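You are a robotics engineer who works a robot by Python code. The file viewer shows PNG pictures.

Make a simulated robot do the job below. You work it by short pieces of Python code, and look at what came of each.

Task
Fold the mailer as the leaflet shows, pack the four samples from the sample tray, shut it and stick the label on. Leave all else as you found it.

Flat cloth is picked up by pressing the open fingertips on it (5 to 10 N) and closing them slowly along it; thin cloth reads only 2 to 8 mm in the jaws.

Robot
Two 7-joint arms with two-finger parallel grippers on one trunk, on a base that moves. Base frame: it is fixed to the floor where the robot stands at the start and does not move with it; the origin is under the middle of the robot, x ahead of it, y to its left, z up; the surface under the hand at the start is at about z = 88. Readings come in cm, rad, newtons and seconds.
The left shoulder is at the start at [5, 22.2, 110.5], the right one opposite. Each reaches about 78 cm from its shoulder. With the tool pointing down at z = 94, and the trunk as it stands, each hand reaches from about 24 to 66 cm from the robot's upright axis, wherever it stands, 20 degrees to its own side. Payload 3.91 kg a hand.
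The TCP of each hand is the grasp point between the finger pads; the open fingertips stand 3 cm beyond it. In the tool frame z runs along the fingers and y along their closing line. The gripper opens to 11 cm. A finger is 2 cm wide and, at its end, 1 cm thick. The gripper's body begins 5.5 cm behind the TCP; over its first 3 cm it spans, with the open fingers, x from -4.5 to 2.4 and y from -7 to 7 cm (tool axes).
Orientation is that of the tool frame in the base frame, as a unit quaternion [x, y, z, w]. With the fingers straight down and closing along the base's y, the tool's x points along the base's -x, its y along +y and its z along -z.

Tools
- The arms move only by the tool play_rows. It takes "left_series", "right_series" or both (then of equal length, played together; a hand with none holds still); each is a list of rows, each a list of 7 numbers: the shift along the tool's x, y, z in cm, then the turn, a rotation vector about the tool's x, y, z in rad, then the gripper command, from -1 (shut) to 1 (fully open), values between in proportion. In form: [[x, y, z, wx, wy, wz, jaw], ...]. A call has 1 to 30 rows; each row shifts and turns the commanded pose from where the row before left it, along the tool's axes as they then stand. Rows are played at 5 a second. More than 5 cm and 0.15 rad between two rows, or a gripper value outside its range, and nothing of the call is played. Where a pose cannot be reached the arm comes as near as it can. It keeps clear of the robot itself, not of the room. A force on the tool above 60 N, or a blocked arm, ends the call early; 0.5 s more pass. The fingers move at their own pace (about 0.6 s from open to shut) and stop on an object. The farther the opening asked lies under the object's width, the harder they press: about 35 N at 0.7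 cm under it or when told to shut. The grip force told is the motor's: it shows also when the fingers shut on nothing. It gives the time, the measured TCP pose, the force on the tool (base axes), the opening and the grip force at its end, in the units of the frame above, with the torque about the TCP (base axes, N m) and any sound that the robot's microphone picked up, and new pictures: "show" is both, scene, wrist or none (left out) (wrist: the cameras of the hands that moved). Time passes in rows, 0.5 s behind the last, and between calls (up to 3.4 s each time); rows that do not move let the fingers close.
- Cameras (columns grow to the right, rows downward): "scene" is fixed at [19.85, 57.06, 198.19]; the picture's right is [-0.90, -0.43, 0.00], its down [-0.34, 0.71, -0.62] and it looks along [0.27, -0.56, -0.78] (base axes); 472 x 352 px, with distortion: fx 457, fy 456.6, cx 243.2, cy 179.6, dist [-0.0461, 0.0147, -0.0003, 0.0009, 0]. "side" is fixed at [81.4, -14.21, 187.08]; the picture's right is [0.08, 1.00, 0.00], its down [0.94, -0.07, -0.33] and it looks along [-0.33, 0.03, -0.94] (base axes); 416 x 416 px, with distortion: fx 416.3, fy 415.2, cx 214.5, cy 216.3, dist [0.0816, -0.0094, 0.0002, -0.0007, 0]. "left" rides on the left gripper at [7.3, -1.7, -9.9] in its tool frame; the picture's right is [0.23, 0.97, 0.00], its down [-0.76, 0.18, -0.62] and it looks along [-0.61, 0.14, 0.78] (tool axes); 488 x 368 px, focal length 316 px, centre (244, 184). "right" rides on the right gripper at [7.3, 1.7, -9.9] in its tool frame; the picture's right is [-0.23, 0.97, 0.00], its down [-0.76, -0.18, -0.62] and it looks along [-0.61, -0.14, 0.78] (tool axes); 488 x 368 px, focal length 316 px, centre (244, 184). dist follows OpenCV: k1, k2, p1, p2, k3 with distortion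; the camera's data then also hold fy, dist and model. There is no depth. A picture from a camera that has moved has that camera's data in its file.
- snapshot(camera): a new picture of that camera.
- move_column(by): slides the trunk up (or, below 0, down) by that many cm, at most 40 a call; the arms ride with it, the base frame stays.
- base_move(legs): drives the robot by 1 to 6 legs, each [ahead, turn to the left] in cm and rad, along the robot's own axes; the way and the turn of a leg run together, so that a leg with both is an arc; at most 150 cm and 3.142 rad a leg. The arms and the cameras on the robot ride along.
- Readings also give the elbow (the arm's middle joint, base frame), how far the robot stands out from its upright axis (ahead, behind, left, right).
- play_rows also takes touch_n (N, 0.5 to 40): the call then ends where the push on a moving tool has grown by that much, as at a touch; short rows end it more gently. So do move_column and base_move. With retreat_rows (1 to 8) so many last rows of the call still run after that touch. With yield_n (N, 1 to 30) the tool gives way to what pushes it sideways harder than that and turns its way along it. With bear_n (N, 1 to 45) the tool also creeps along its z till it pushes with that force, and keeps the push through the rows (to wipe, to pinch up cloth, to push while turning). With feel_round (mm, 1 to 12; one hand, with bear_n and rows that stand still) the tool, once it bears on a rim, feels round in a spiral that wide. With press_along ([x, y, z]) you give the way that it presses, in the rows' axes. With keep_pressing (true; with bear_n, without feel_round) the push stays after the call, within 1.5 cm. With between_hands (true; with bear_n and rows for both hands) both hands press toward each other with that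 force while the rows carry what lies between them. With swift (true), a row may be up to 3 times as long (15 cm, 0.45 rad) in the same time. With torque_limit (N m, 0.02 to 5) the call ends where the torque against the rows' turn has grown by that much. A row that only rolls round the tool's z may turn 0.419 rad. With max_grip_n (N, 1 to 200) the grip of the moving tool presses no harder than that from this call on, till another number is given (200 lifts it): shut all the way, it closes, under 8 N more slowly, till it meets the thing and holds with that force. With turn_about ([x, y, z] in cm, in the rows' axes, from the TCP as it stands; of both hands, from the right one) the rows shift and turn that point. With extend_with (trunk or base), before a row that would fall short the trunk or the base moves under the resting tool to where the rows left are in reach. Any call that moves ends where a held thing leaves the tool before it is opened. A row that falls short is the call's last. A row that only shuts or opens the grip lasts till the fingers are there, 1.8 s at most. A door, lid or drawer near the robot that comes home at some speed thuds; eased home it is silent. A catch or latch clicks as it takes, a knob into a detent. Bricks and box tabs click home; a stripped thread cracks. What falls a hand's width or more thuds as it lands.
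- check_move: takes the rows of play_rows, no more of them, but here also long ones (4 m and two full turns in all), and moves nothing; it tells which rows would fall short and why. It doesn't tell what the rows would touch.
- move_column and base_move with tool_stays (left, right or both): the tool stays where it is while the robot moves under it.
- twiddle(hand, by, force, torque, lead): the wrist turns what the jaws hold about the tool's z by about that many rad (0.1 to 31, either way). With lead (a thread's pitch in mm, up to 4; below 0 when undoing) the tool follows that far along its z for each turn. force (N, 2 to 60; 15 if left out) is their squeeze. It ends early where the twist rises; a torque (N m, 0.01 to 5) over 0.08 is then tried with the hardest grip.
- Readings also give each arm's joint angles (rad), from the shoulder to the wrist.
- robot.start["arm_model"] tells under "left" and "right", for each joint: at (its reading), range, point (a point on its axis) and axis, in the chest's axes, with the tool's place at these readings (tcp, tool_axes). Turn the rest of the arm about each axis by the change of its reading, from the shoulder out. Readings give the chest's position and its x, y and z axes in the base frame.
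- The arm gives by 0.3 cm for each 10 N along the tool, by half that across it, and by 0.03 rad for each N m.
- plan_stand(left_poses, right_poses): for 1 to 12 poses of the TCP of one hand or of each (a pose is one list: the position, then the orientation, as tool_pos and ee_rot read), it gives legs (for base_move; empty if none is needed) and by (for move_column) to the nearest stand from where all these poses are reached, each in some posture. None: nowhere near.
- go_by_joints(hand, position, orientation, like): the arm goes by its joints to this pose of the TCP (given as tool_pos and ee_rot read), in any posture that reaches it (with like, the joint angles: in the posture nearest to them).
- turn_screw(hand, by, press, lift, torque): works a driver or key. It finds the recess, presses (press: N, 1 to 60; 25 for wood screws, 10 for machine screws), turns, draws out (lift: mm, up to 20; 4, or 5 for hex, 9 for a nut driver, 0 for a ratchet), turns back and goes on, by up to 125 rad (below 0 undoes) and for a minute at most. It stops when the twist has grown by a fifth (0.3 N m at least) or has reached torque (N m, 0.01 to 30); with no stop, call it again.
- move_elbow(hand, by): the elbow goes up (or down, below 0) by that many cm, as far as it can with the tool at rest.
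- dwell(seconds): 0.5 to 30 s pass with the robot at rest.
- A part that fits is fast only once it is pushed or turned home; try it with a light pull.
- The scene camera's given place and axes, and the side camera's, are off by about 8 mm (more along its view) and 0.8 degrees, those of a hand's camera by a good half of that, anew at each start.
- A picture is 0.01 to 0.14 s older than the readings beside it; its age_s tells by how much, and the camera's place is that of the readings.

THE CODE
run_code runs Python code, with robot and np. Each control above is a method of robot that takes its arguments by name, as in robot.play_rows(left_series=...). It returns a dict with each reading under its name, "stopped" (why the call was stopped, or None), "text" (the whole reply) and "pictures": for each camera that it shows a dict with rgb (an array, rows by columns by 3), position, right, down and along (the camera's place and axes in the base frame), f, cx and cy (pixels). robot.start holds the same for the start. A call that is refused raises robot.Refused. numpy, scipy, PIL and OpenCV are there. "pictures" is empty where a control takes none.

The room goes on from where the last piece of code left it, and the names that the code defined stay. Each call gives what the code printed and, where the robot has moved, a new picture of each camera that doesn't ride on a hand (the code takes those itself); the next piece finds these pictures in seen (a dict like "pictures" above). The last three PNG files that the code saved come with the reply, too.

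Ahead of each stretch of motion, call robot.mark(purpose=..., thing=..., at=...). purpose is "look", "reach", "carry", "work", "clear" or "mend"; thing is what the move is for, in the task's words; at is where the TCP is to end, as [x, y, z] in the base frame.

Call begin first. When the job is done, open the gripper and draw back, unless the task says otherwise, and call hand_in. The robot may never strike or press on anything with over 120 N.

Request:
begin()

```text
The code runs in /workdir/runs/start0.
time_s: 0.0
left_tool_pos: [40.33, -2.1, 108.67]
left_ee_rot: [0.0, 1.0, 0.0, 0.0]
left_contact_force: [0.2, -0.5, -0.8]
left_ft_torque: [-0.02, -0.03, -0.01]
left_finger_gap: 10.99
left_gripper_force: 0.1
left_joint angles: [1.894, 0.155, -1.401, 1.47, -1.267, 1.812, -1.765]
left_elbow: [33.18, 25.1, 120.19]
right_tool_pos: [34.54, -37.25, 102.09]
right_ee_rot: [0.0, 1.0, 0.0, -0.001]
right_contact_force: [-0.5, -0.1, -0.4]
right_ft_torque: [0.03, 0.02, -0.02]
right_finger_gap: 11.01
right_gripper_force: 0.1
right_joint angles: [-0.054, 2.222, 0.023, 2.009, 2.161, -1.278, 0.375]
right_elbow: [8.09, -46.01, 128.43]
trunk travel left (down, up): [-34.7, 13.5]
robot x, y, heading: [0.05, 0.05, 0.004]
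stands out: [44.8, 29.3, 30.9, 53.1]
chest position: [-0.09, 0.02, 110.6]
chest axes: [[1.0, 0.0, 0.0], [0.0, 1.0, 0.0], [0.0, 0.0, 1.0]]
at 0 s; pictures: scene, side
```

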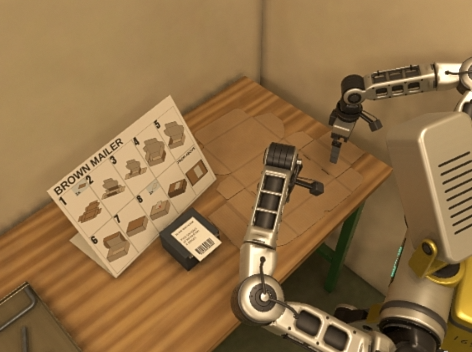

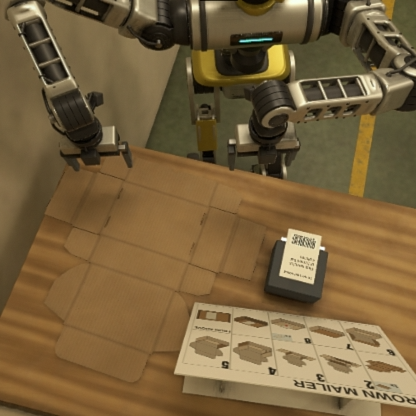

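```python
from PIL import Image
import cv2, json
print(robot.start.keys())
print(robot.start['arm_model'])
def save(p,name,scale=2,crop=None):
    im=p['rgb'] if isinstance(p,dict) else p
    im=np.asarray(im).astype(np.uint8)
    if crop: im=im[crop[1]:crop[3],crop[0]:crop[2]]
    im=cv2.resize(im,None,fx=scale,fy=scale,interpolation=cv2.INTER_CUBIC)
    Image.fromarray(im).save(name)
S={}
for c in ['scene','side','left','right']:
    r=robot.snapshot(camera=c)
    S[c]=r['pictures'][c]
    print(c,{k:v for k,v in S[c].items() if k!='rgb'})
save(S['scene'],'a.png',5,(30,80,240,290))
save(S['left'],'b.png',2)
save(S['right'],'c.png',2)
```

```text
dict_keys(['stopped', 'text', 'time_s', 'left_tool_pos', 'left_ee_rot', 'left_contact_force', 'left_ft_torque', 'left_finger_gap', 'left_gripper_force', 'left_joint angles', 'left_elbow', 'right_tool_pos', 'right_ee_rot', 'right_contact_force', 'right_ft_torque', 'right_finger_gap', 'right_gripper_force', 'right_joint angles', 'right_elbow', 'trunk travel left (down, up)', 'robot x, y, heading', 'stands out', 'chest position', 'chest axes', 'pictures', 'arm_model'])
{'left': {'at': [1.89386, 0.15603, -1.4022, 1.46869, -1.26711, 1.8113, -1.76453], 'range': [[-1.15192, 2.96706], [-0.40143, 2.56563], [-2.56563, 2.56563], [0.03491, 2.51327], [-2.86234, 2.86234], [-2.00713, 2.00713], [-3.00197, 3.00197]], 'point': [[5.0, 15.78, 0.0], [5.0, 22.22, 0.0], [13.36, 23.61, 2.8], [33.06, 24.9, 9.75], [36.63, 16.63, 12.53], [40.29, -2.03, 17.2], [40.29, -2.04, 11.7]], 'axis': [[0.0, -1.0, 0.0], [-0.3175, 0.0, 0.9483], [-0.9367, -0.1554, -0.3137], [0.3377, -0.1657, -0.9265], [-0.187, 0.9529, -0.2386], [0.9813, 0.1927, 0.0005], [-0.0006, 0.0004, 1.0]], 'slides': [False, False, False, False, False, False, False], 'tcp': [40.3, -2.04, -1.8], 'tool_axes':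 [[-1.0, -0.0001, -0.0006], [-0.0001, 1.0, -0.0004], [0.0006, -0.0004, -1.0]]}, 'right': {'at': [-0.05341, 2.22111, 0.02286, 2.00905, 2.16037, -1.2781, 0.37472], 'range': [[-1.15192, 2.96706], [-0.40143, 2.56563], [-2.56563, 2.56563], [0.03491, 2.51327], [-2.86234, 2.86234], [-2.00713, 2.00713], [-3.00197, 3.00197]], 'point': [[5.0, -15.78, 0.0], [5.0, -22.22, 0.0], [5.29, -29.33, 5.4], [7.96, -45.88, 17.92], [17.08, -44.08, 16.33], [34.53, -37.22, 10.68], [34.53, -37.22, 5.18]], 'axis': [[0.0, -1.0, 0.0], [-0.9986, 0.0, 0.0533], [0.0323, -0.7959, 0.6045], [0.0195, 0.6052, 0.7958], [0.8911, 0.3504, -0.2884], [0.3659, -0.9306, 0.0001], [0.0002, 0.0, -1.0]], 'slides': [False, False, False, False, False, False, False], 'tcp': [34.53, -37.22, -8.32], 'tool_axes': [[-1.0, 0.0001, -0.0002], [0.0001, 1.0, 0.0], [0.0002, 0.0, -1.0]]}}
scene {'position': array([ 19.85,  57.06, 198.19]), 'right': array([-0.9034, -0.4287,  0.    ]), 'down': array([-0.335 ,  0.706 , -0.6239]), 'along': array([ 0.2675, -0.5637, -0.7815]), 'f': 457.0, 'cx': 243.2, 'cy': 179.6, 'fy': 456.6, 'dist': array([-0.0461,  0.0147, -0.0003,  0.0009,  0.    ]), 'model': 'radial', 'age_s': 0.045}
side {'position': array([ 81.4 , -14.21, 187.08]), 'right': array([0.0786, 0.9969, 0.    ]), 'down': array([ 0.9415, -0.0742, -0.3288]), 'along': array([-0.3278,  0.0258, -0.9444]), 'f': 416.3, 'cx': 214.5, 'cy': 216.3, 'fy': 415.2, 'dist': array([ 0.0816, -0.0094,  0.0002, -0.0007,  0.    ]), 'model': 'radial', 'age_s': 0.049}
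left {'position': array([ 32.9 ,  -3.66, 118.57]), 'right': array([-0.2273,  0.9738, -0.0017]), 'down': array([0.761 , 0.1787, 0.6237]), 'along': array([ 0.6077,  0.1405, -0.7816]), 'f': 315.5, 'cx': 244.0, 'cy': 184.0, 'age_s': 0.027}
right {'position': array([ 27.26, -35.53, 112.12]), 'right': array([ 2.278e-01,  9.737e-01, -3.000e-04]), 'down': array([ 0.7609, -0.1778,  0.6239]), 'along': array([ 0.6075, -0.1423, -0.7815]), 'f': 315.5, 'cx': 244.0, 'cy': 184.0, 'age_s': 0.039}
at 0 s; pictures: a.png, b.png, c.png
```

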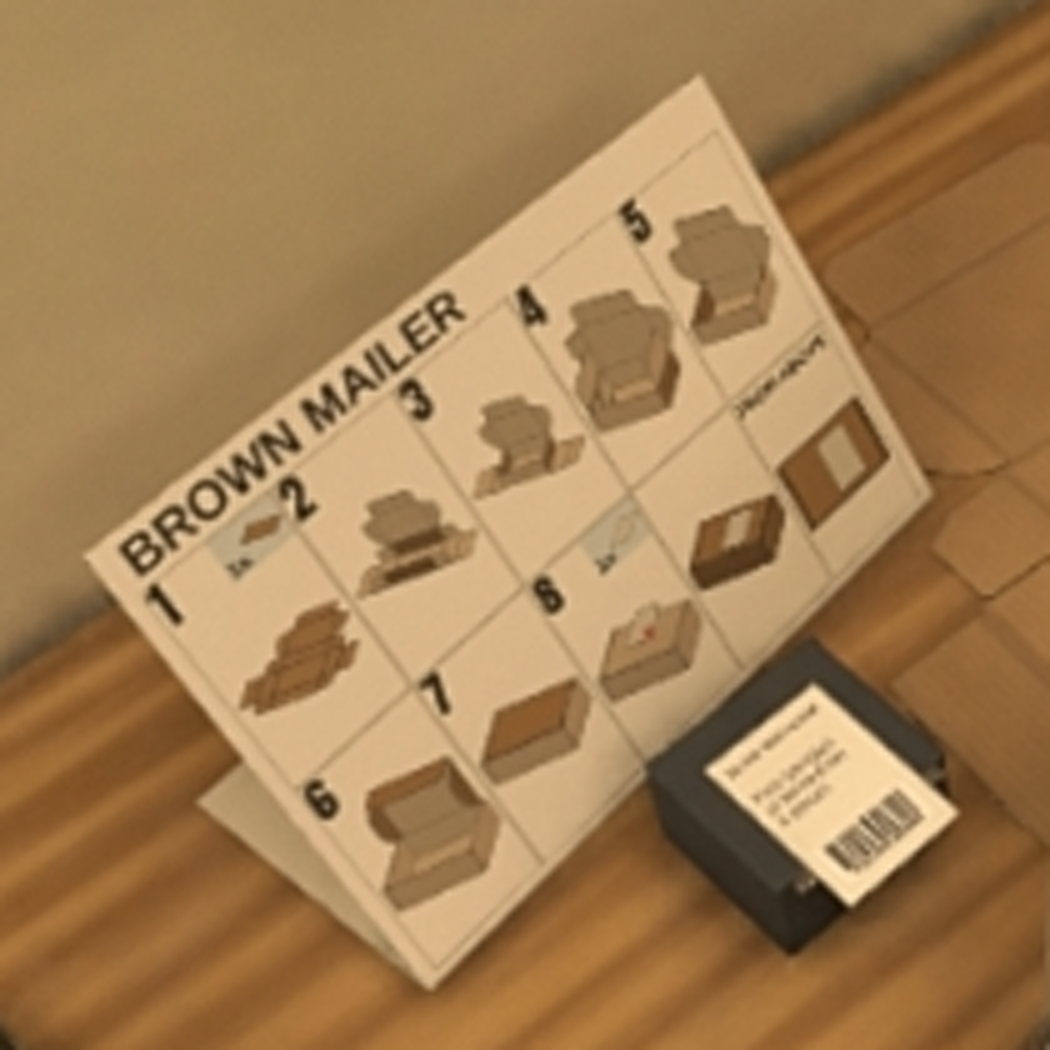

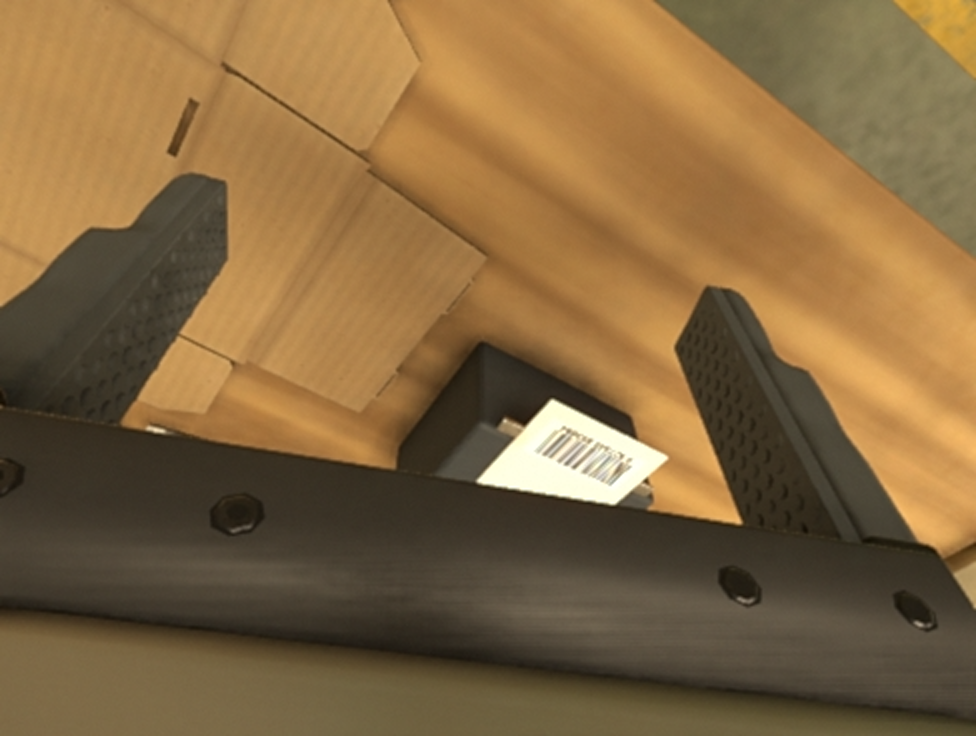

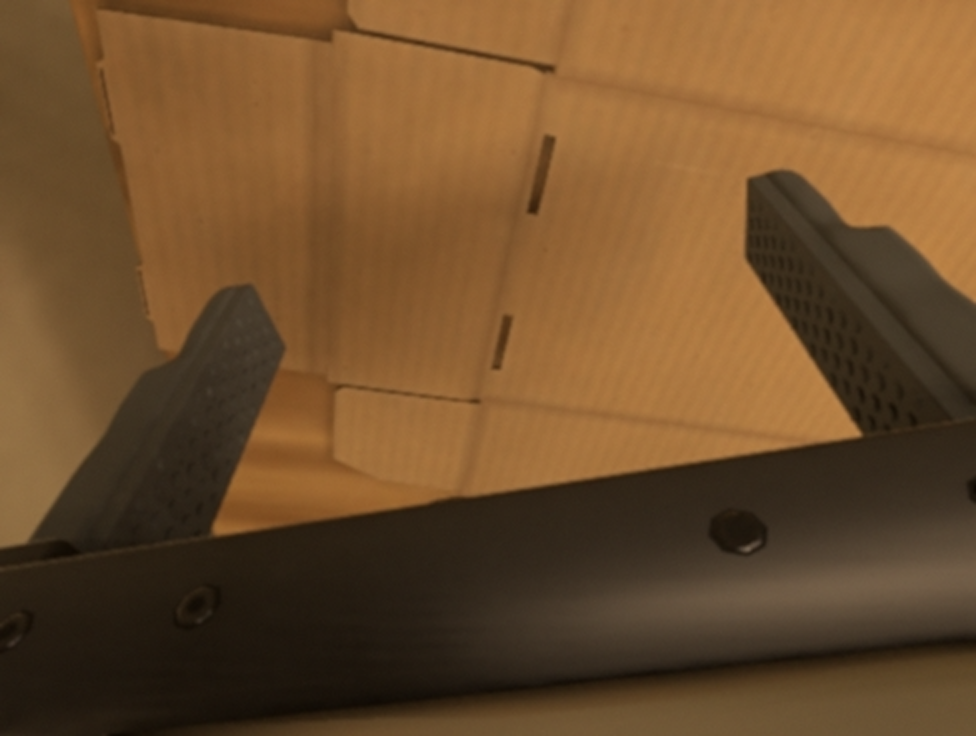

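```python
def snap(c,n=1):
    ps=[robot.snapshot(camera=c)['pictures'][c] for _ in range(n)]
    p=dict(ps[-1]); p['rgb']=np.mean([q['rgb'].astype(float) for q in ps],0).round().astype(np.uint8)
    return p
def proj(p,X):
    X=np.asarray(X,float)
    d=X-p['position']
    x=d@p['right'];y=d@p['down'];z=d@p['along']
    x=x/z;y=y/z
    if 'dist' in p and p['dist'] is not None:
        k1,k2,p1,p2,k3=p['dist']
        r2=x*x+y*y
        g=1+k1*r2+k2*r2*r2+k3*r2**3
        x,y=x*g+2*p1*x*y+p2*(r2+2*x*x), y*g+p1*(r2+2*y*y)+2*p2*x*y
    return np.stack([p['f']*x+p['cx'],p.get('fy',p['f'])*y+p['cy']],-1)
def ray(p,uv):
    K=np.array([[p['f'],0,p['cx']],[0,p.get('fy',p['f']),p['cy']],[0,0,1.]])
    d=p.get('dist'); d=np.zeros(5) if d is None else np.asarray(d,float)
    xy=cv2.undistortPoints(np.array([[uv]],float),K,d)[0,0]
    v=xy[0]*p['right']+xy[1]*p['down']+p['along']
    return v/np.linalg.norm(v)
def onz(p,uv,z):
    v=ray(p,uv); return p['position']+v*(z-p['position'][2])/v[2]
def tri(*obs):
    A=np.zeros((3,3));b=np.zeros(3)
    for p,uv in obs:
        v=ray(p,uv);M=np.eye(3)-np.outer(v,v);A+=M;b+=M@p['position']
    X=np.linalg.solve(A,b)
    return X,[np.round(proj(p,X)-uv,1) for p,uv in obs]
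def ortho(p,z,xr,yr,s=12,grid=True):
    # image: up = +x, left = +y
    xs=np.arange(xr[1],xr[0],-1/s);ys=np.arange(yr[1],yr[0],-1/s)
    X=np.stack([*np.meshgrid(xs,ys,indexing='ij'),np.full((len(xs),len(ys)),z)],-1)
    uv=proj(p,X).astype(np.float32)
    im=cv2.remap(p['rgb'],uv[...,0],uv[...,1],cv2.INTER_CUBIC)
    if grid:
        for x in range(int(np.ceil(xr[0]/10))*10,int(xr[1]),10):
            r=int((xr[1]-x)*s);cv2.line(im,(0,r),(12,r),(0,0,255),1);cv2.putText(im,str(x),(14,r+4),0,0.45,(0,0,255),1)
        for y in range(int(np.ceil(yr[0]/10))*10,int(yr[1]),10):
            c=int((yr[1]-y)*s);cv2.line(im,(c,0),(c,12),(0,0,255),1);cv2.putText(im,str(y),(c-10,26),0,0.45,(0,0,255),1)
    return im
for c in S: S[c]=snap(c,6)
save(ortho(S['side'],88,(15,100),(-70,35),11),'a.png',1)
save(ortho(S['scene'],88,(15,100),(-70,35),11),'b.png',1)
src=np.float32([[30+85/5,80+553/5],[30+699/5,80+75/5],[30+933/5,80+492/5],[30+431/5,80+990/5]])-0.4
H=cv2.getPerspectiveTransform(src,np.float32([[0,0],[1400,0],[1400,950],[0,950]]))
save(cv2.warpPerspective(S['scene']['rgb'],H,(1400,950),flags=cv2.INTER_CUBIC),'c.png',1)
```

```text
at 0 s; pictures: a.png, b.png, c.png
```

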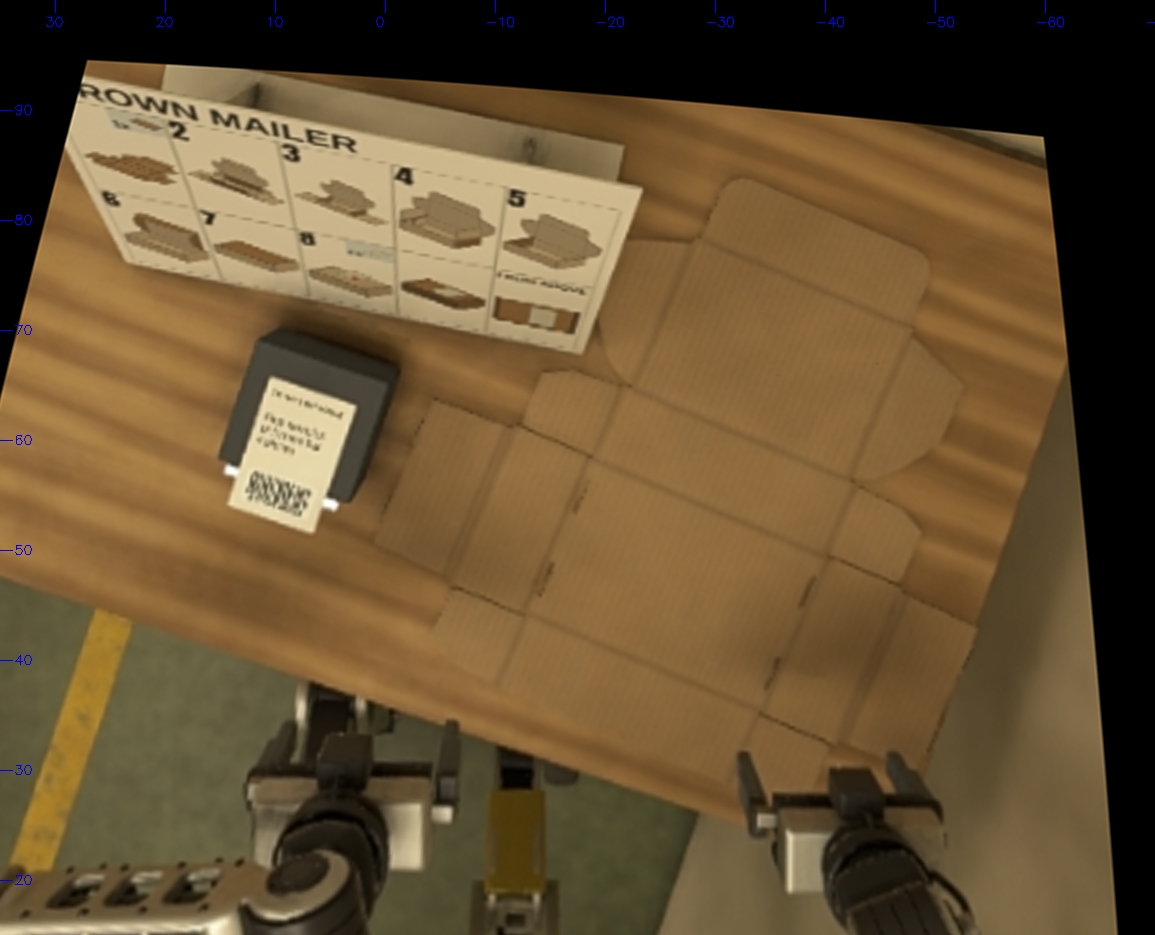

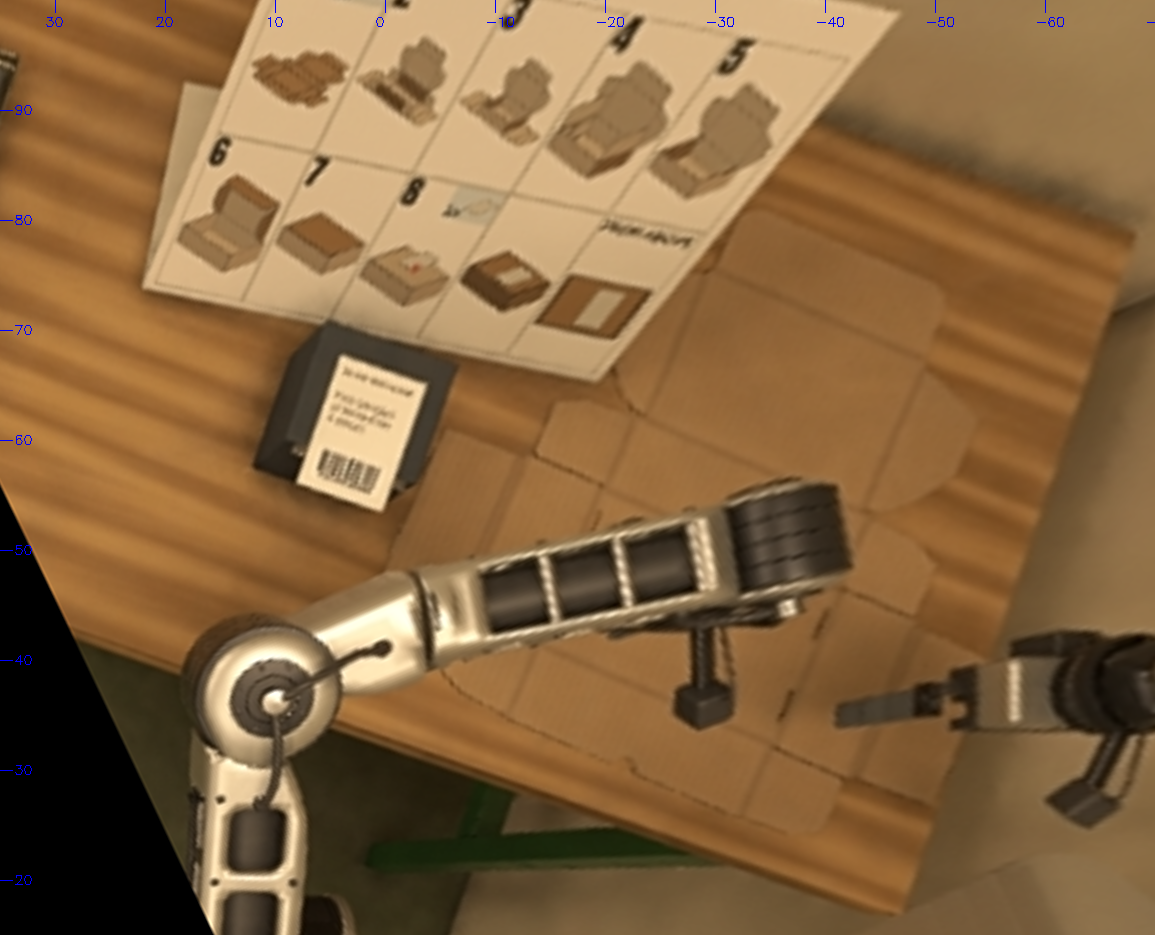

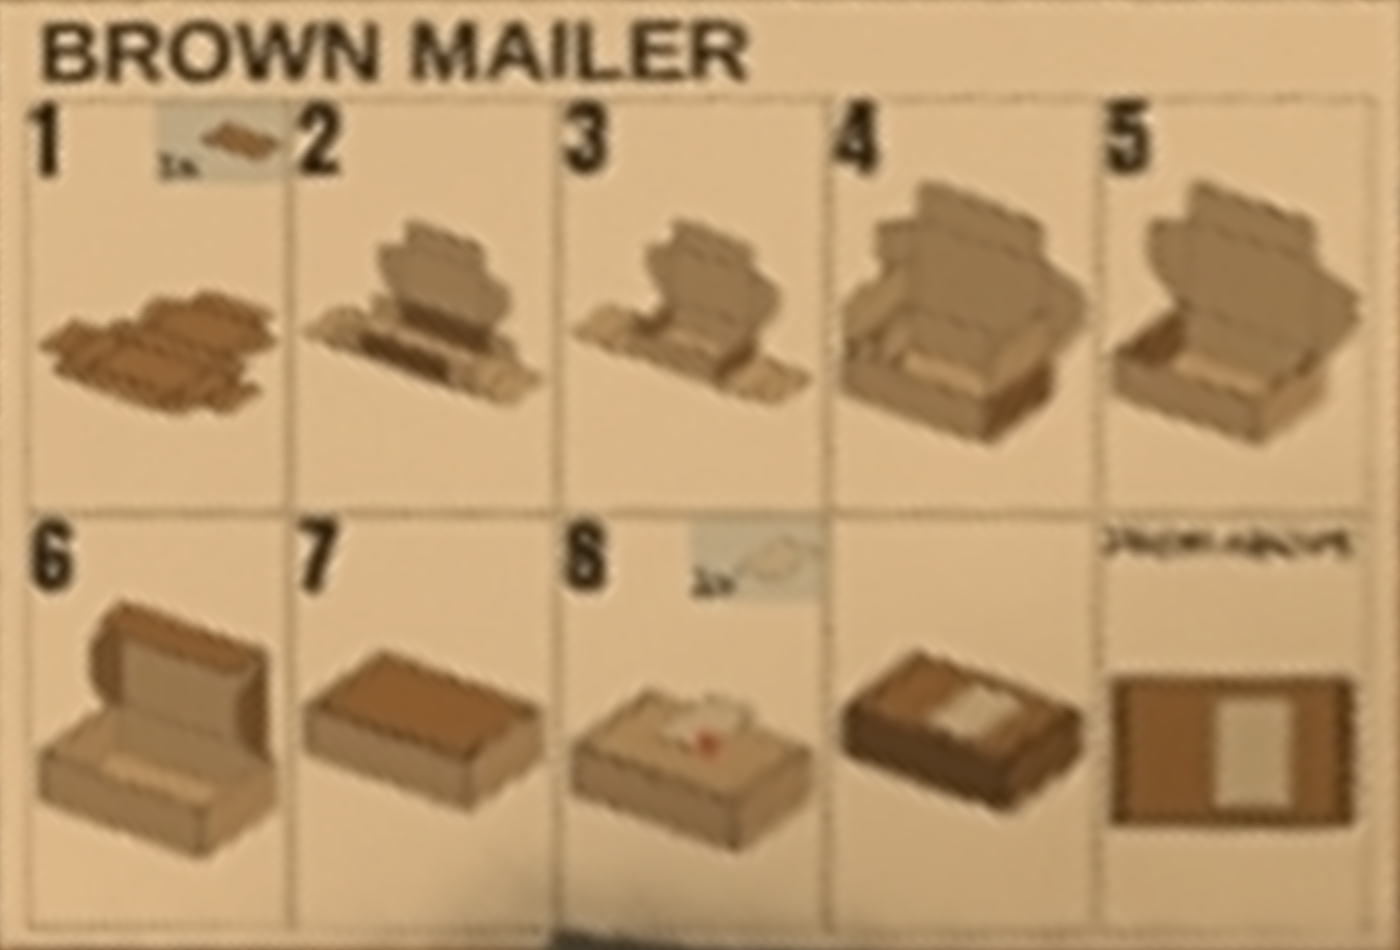

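```python
save(S['scene'],'a.png',3)
save(S['side'],'b.png',3)
save(S['scene'],'c.png',8,(0,250,130,352))
```

```text
at 0 s; pictures: a.png, b.png, c.png
```

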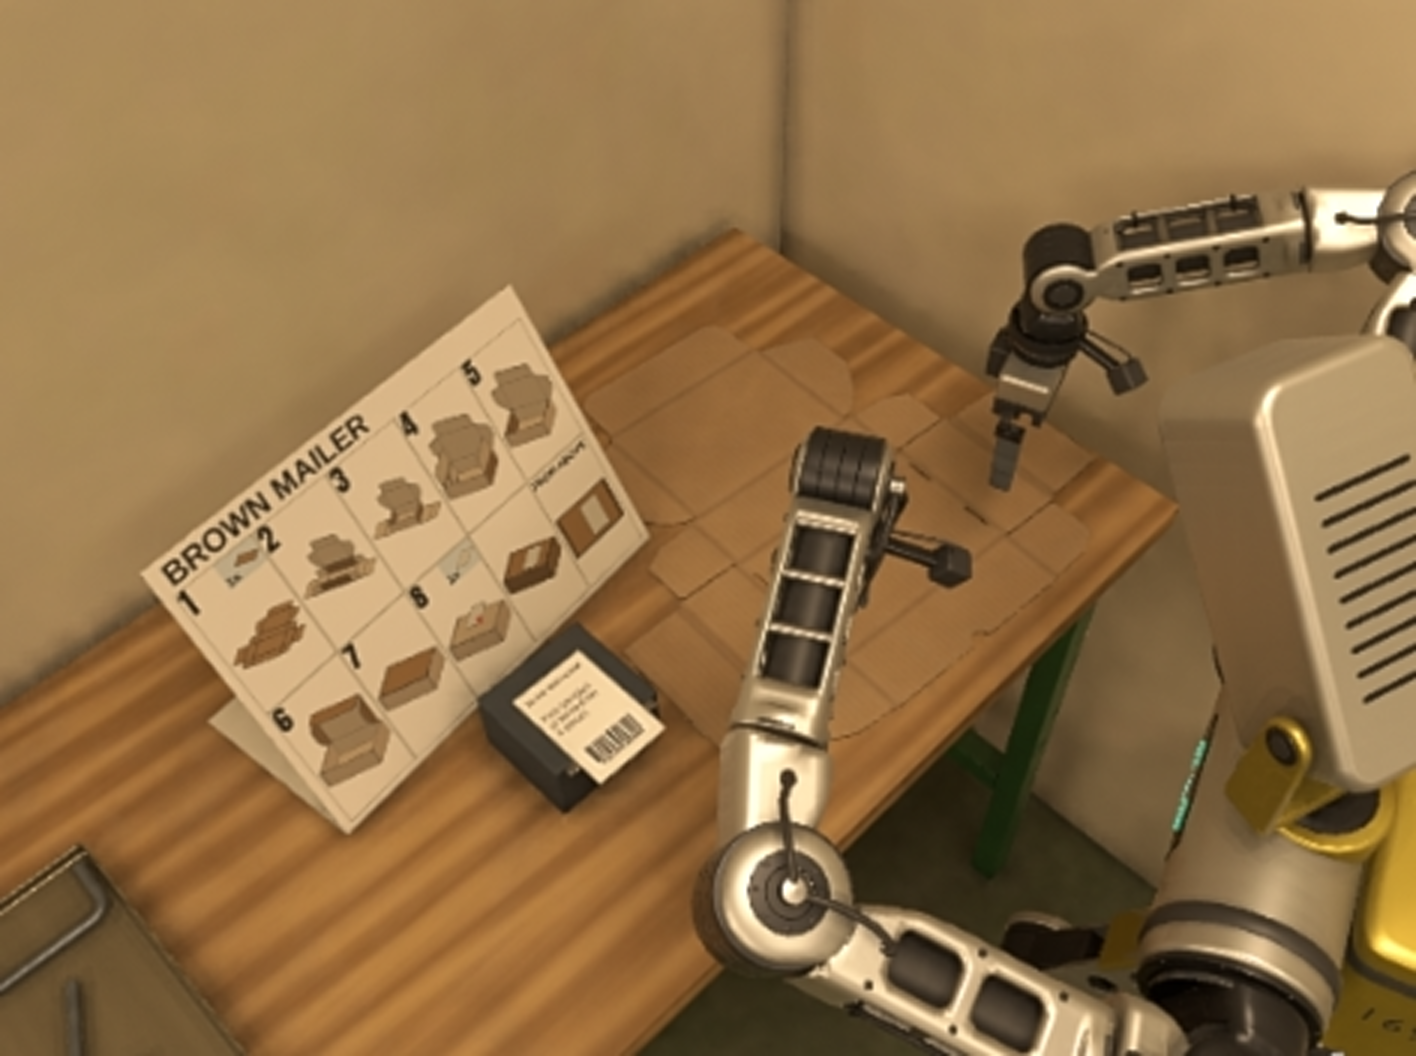

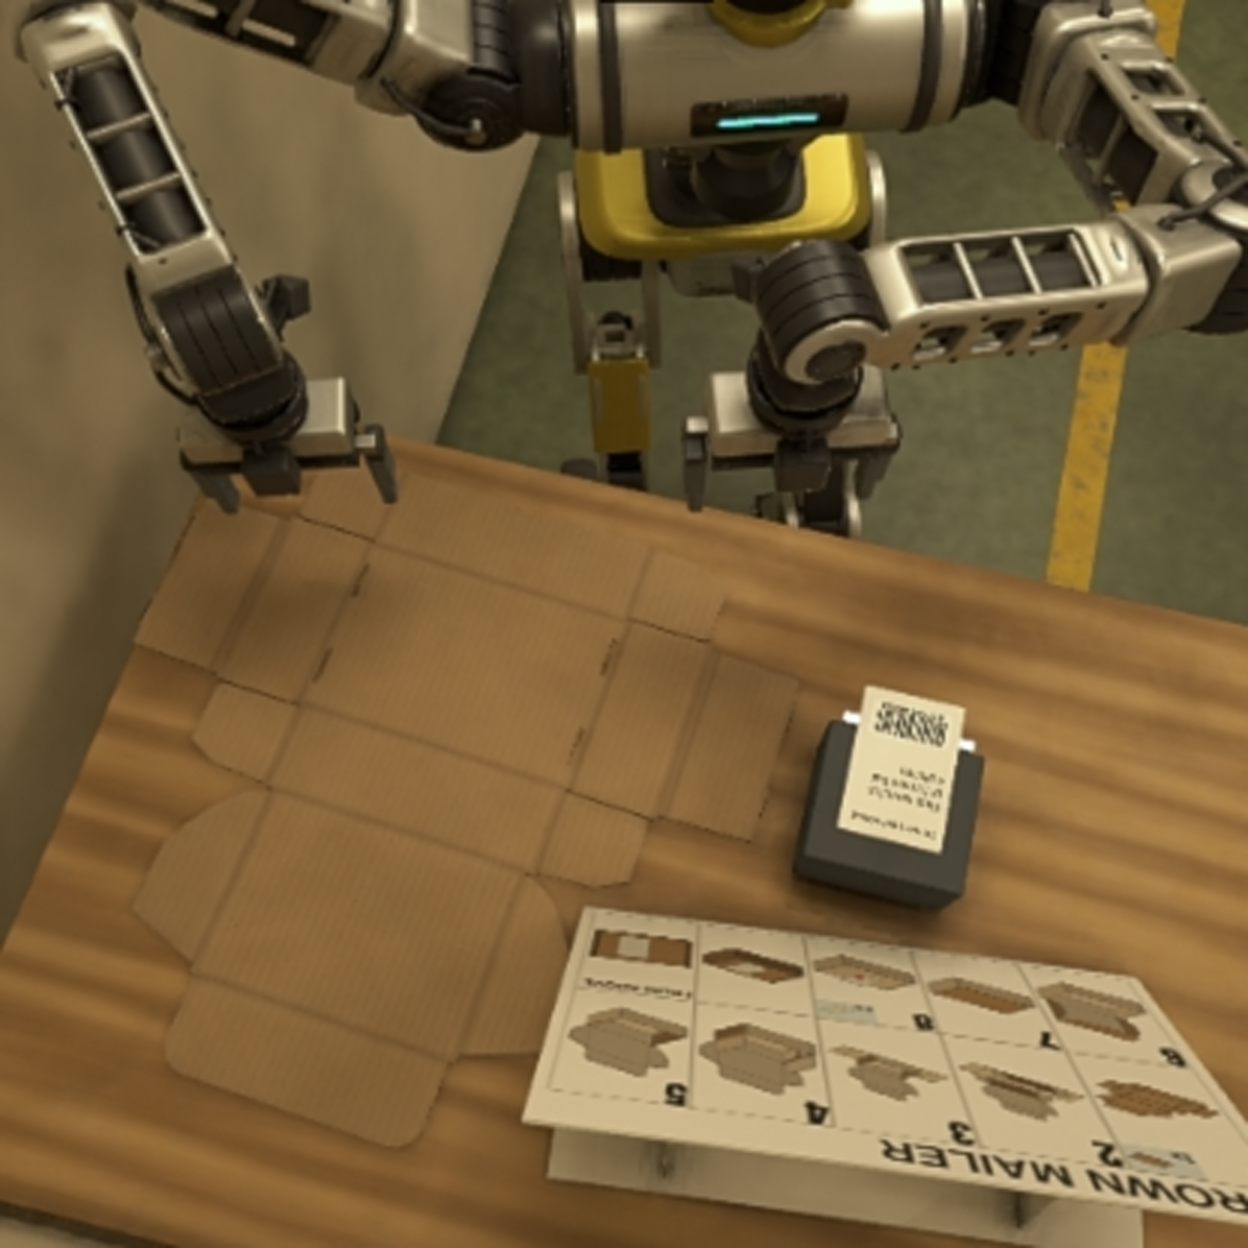

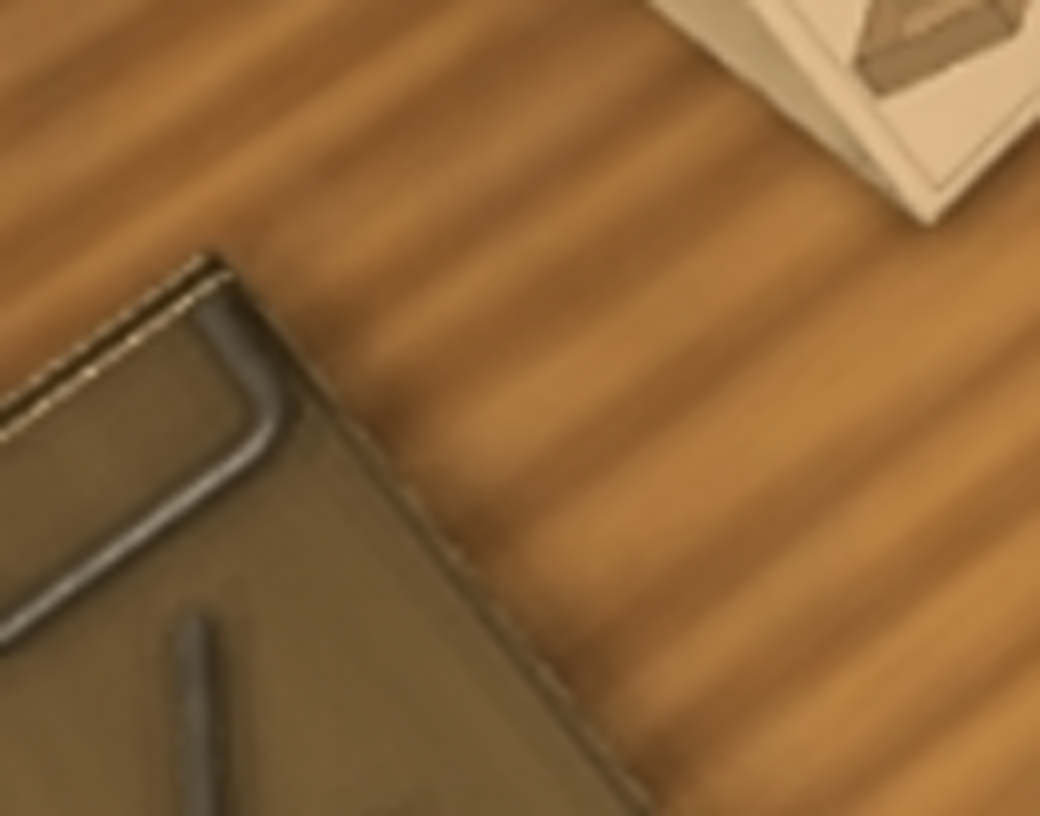

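```python
def P(u,v,s): return np.array([(u+0.5)/s-0.5,(v+0.5)/s-0.5])
sd,sc,L0,R0=S['side'],S['scene'],S['left'],S['right']
np.set_printoptions(precision=2,suppress=True,linewidth=160)
print('FR',tri((sd,P(374,540,3)),(R0,P(551,70,2)),(sc,P(1006,533,3))))
print('slotRF',tri((sd,P(361,580,3)),(R0,P(541,175,2)),(sc,P(977,515,3))))
print('slotRB',tri((sd,P(322,664,3)),(R0,P(502,342,2)),(sc,P(920,472,3))))
print('BR',tri((sd,P(299,702,3)),(R0,P(481,402,2))))
print('FL',tri((sd,P(630,618,3)),(L0,P(225,66,2))))
print('slotLF',tri((sd,P(608,656,3)),(L0,P(184,127,2))))
print('L inner front corner',tri((sd,P(797,682,3)),(L0,P(486,258,2))))
print('L inner back corner',tri((sd,P(751,841,3)),(L0,P(361,411,2)),(sc,P(627,648,3))))
print('R inner back corner',tri((sd,P(135,640,3)),(R0,P(160,350,2))))
print('label FL',tri((sd,P(965,707,3)),(L0,P(668,457,2)),(sc,P(600,785,3))))
print('label FR',tri((sd,P(866,686,3)),(L0,P(553,399,2)),(sc,P(665,727,3))))
print('label BR',tri((sd,P(838,828,3)),(sc,P(578,649,3))))
print('label BL',tri((sd,P(942,852,3)),(sc,P(513,703,3))))
print('leaf top R',tri((sd,P(524,1119,3)),(sc,P(509,285,3))))
print('leaf bot R',tri((sd,P(584,908,3)),(sc,P(650,537,3))))
print('leaf bot L',tri((sd,P(1137,977,3)),(sc,P(349,833,3))))
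for n,uv in dict(tFR=(1177,510),tBR=(736,228),tray=(80,845),tray2=(245,1055)).items(): print(n,onz(sc,P(*uv,3),88))
for n,uv in dict(w1=(1030,795),w2=(1148,888)).items(): print(n,onz(sc,P(*uv,3),0))
for n,uv in dict(w1=(438,442),w2=(540,150)).items(): print(n,onz(sd,P(*uv,3),0))
save(ortho(L0,88.3,(30,70),(-30,10),25),'a.png',1)
save(ortho(R0,88.3,(22,62),(-60,-15),25),'b.png',1)
```

```text
FR (array([ 33.41, -34.87,  87.12]), [array([-2.9, -4.4]), array([-3.3, -0.9]), array([-4.7,  1.8])])
slotRF (array([ 37.1 , -35.96,  87.14]), [array([-2.7, -4.6]), array([-3.6, -2.3]), array([-5. ,  1.4])])
slotRB (array([ 44.66, -39.16,  87.31]), [array([-2.6, -4.4]), array([-2.3, -3.3]), array([-4.8,  0.7])])
BR (array([ 48.94, -40.76,  86.89]), [array([-1.2,  0. ]), array([ 2.4, -0.9])])
FL (array([ 43.17, -13.23,  86.79]), [array([-3. , -1.3]), array([8.7, 5.8])])
slotLF (array([ 46.49, -15.31,  86.78]), [array([-2.9, -1.3]), array([8.1, 4.8])])
L inner front corner (array([50.26,  0.69, 86.14]), [array([-2. ,  0.1]), array([4.2, 1.4])])
L inner back corner (array([62.39, -5.35, 87.48]), [array([-5.1, -4.9]), array([ 1.4, -0.6]), array([-5.5,  0.8])])
R inner back corner (array([ 41.99, -54.84,  86.97]), [array([-3.2, -1.3]), array([ 8.9, -1.3])])
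label FL (array([55.01, 11.71, 94.61]), [array([-4. , -3.3]), array([ 2. , -1.7]), array([-4.9,  0.1])])
label FR (array([52.6 ,  4.39, 94.51]), [array([-4.1, -3.7]), array([ 1.4, -1.1]), array([-4.9,  0.7])])
label BR (array([63.41,  0.71, 94.65]), [array([-4.5, -4.4]), array([-4.9,  1.1])])
label BL (array([65.8 ,  8.12, 94.63]), [array([-4.5, -4.3]), array([-4.9,  0.9])])
leaf top R (array([ 81.44, -21.71, 113.55]), [array([-5.3, -6.1]), array([-4.6,  0.9])])
leaf bot R (array([ 66.69, -18.86,  86.96]), [array([-4.2, -4.5]), array([-4.5,  1.3])])
leaf bot L (array([75.08, 22.73, 87.91]), [array([-5.3, -4.7]), array([-5.5,  0.5])])
tFR [ 16.91 -46.15  88.  ]
tBR [ 78.53 -68.17  88.  ]
tray [94.68 33.39 88.  ]
tray2 [70.03 41.82 88.  ]
w1 [ 21.39 -58.92   0.  ]
w2 [ -0.15 -51.25   0.  ]
w1 [-23.13 -40.68   0.  ]
w2 [-81.13 -20.42  -0.  ]
at 0 s; pictures: a.png, b.png
```

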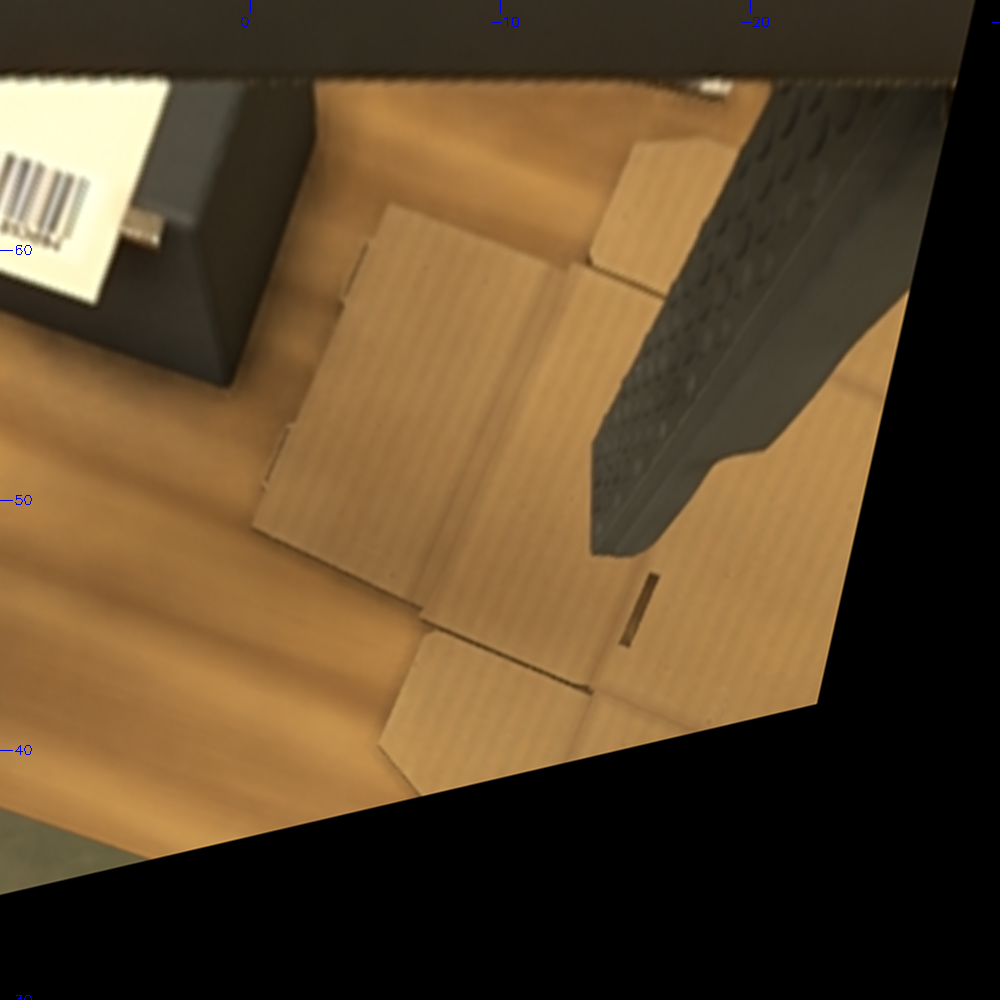

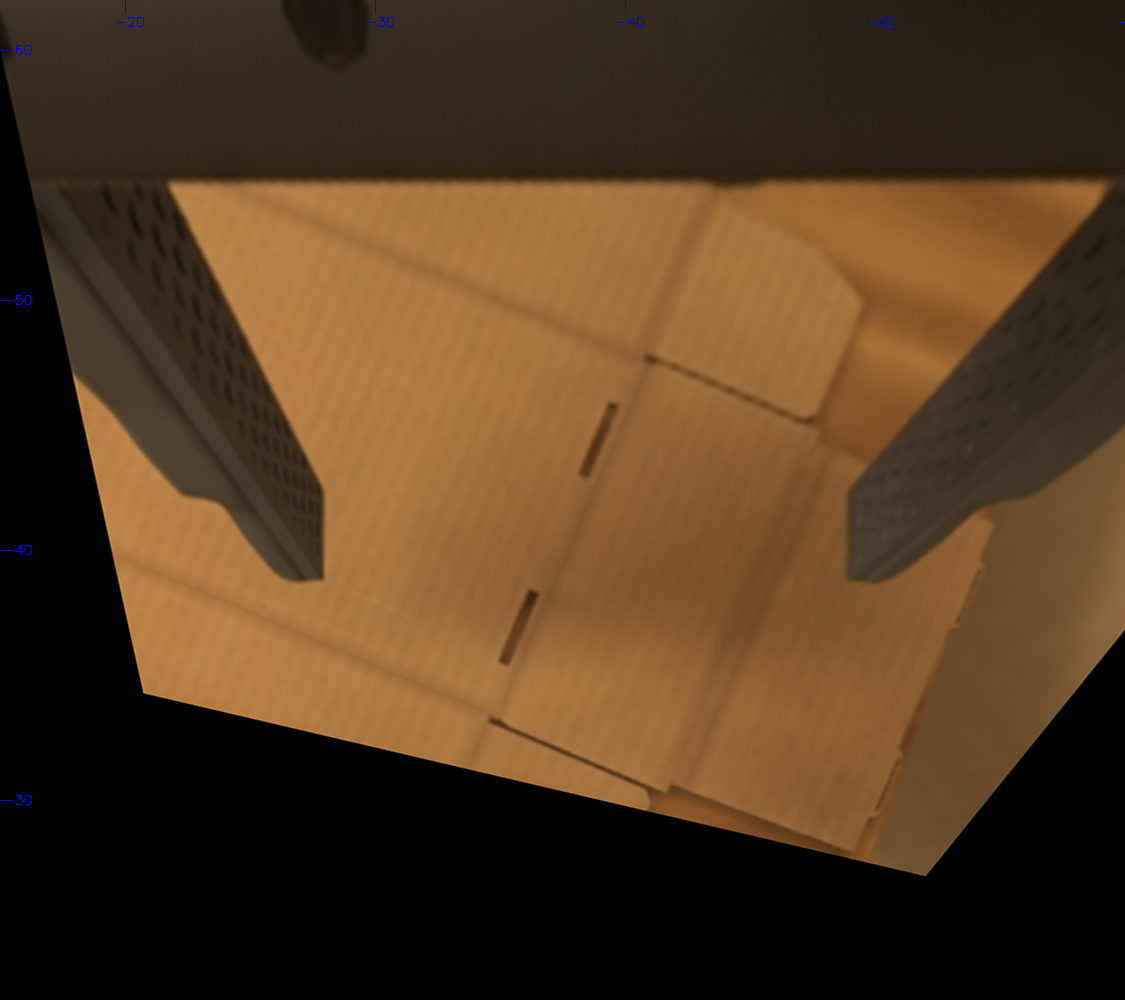

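```python
from scipy.spatial.transform import Rotation as Rot
st=robot.start
def pose(r,h): return np.array(r[h+'_tool_pos'],float),Rot.from_quat(r[h+'_ee_rot']).as_matrix()
def fingerpts(r,h):
    p,R=pose(r,h);g=r[h+'_finger_gap']/2
    out=[]
    for s in(-1,1):
        for x in(-1,1):
            for y in(g,g+1):
                out.append(p+R@np.array([x,s*y,3]))
        for x in (-1,1): out.append(p+R@np.array([x,s*g,-3]))
    return np.array(out)
def overlay(p,pts,s,crop=None,col=(255,0,0)):
    im=p['rgb']
    o=np.zeros(2)
    if crop: im=im[crop[1]:crop[3],crop[0]:crop[2]];o=np.array(crop[:2])
    im=cv2.resize(im,None,fx=s,fy=s,interpolation=cv2.INTER_CUBIC)
    for uv in proj(p,pts):
        q=(uv-o+0.5)*s-0.5
        cv2.circle(im,(int(round(q[0])),int(round(q[1]))),2,col,-1)
    return im
save(np.vstack([overlay(L0,fingerpts(st,'left'),3,(0,60,488,280)),overlay(R0,fingerpts(st,'right'),3,(0,60,488,280))]),'a.png',1)
fp=np.vstack([fingerpts(st,'left'),fingerpts(st,'right')])
save(overlay(sd,fp,5,(40,100,320,200)),'b.png',1)
save(overlay(sc,fp,8,(270,80,400,220)),'c.png',1)
```

```text
at 0 s; pictures: a.png, b.png, c.png
```

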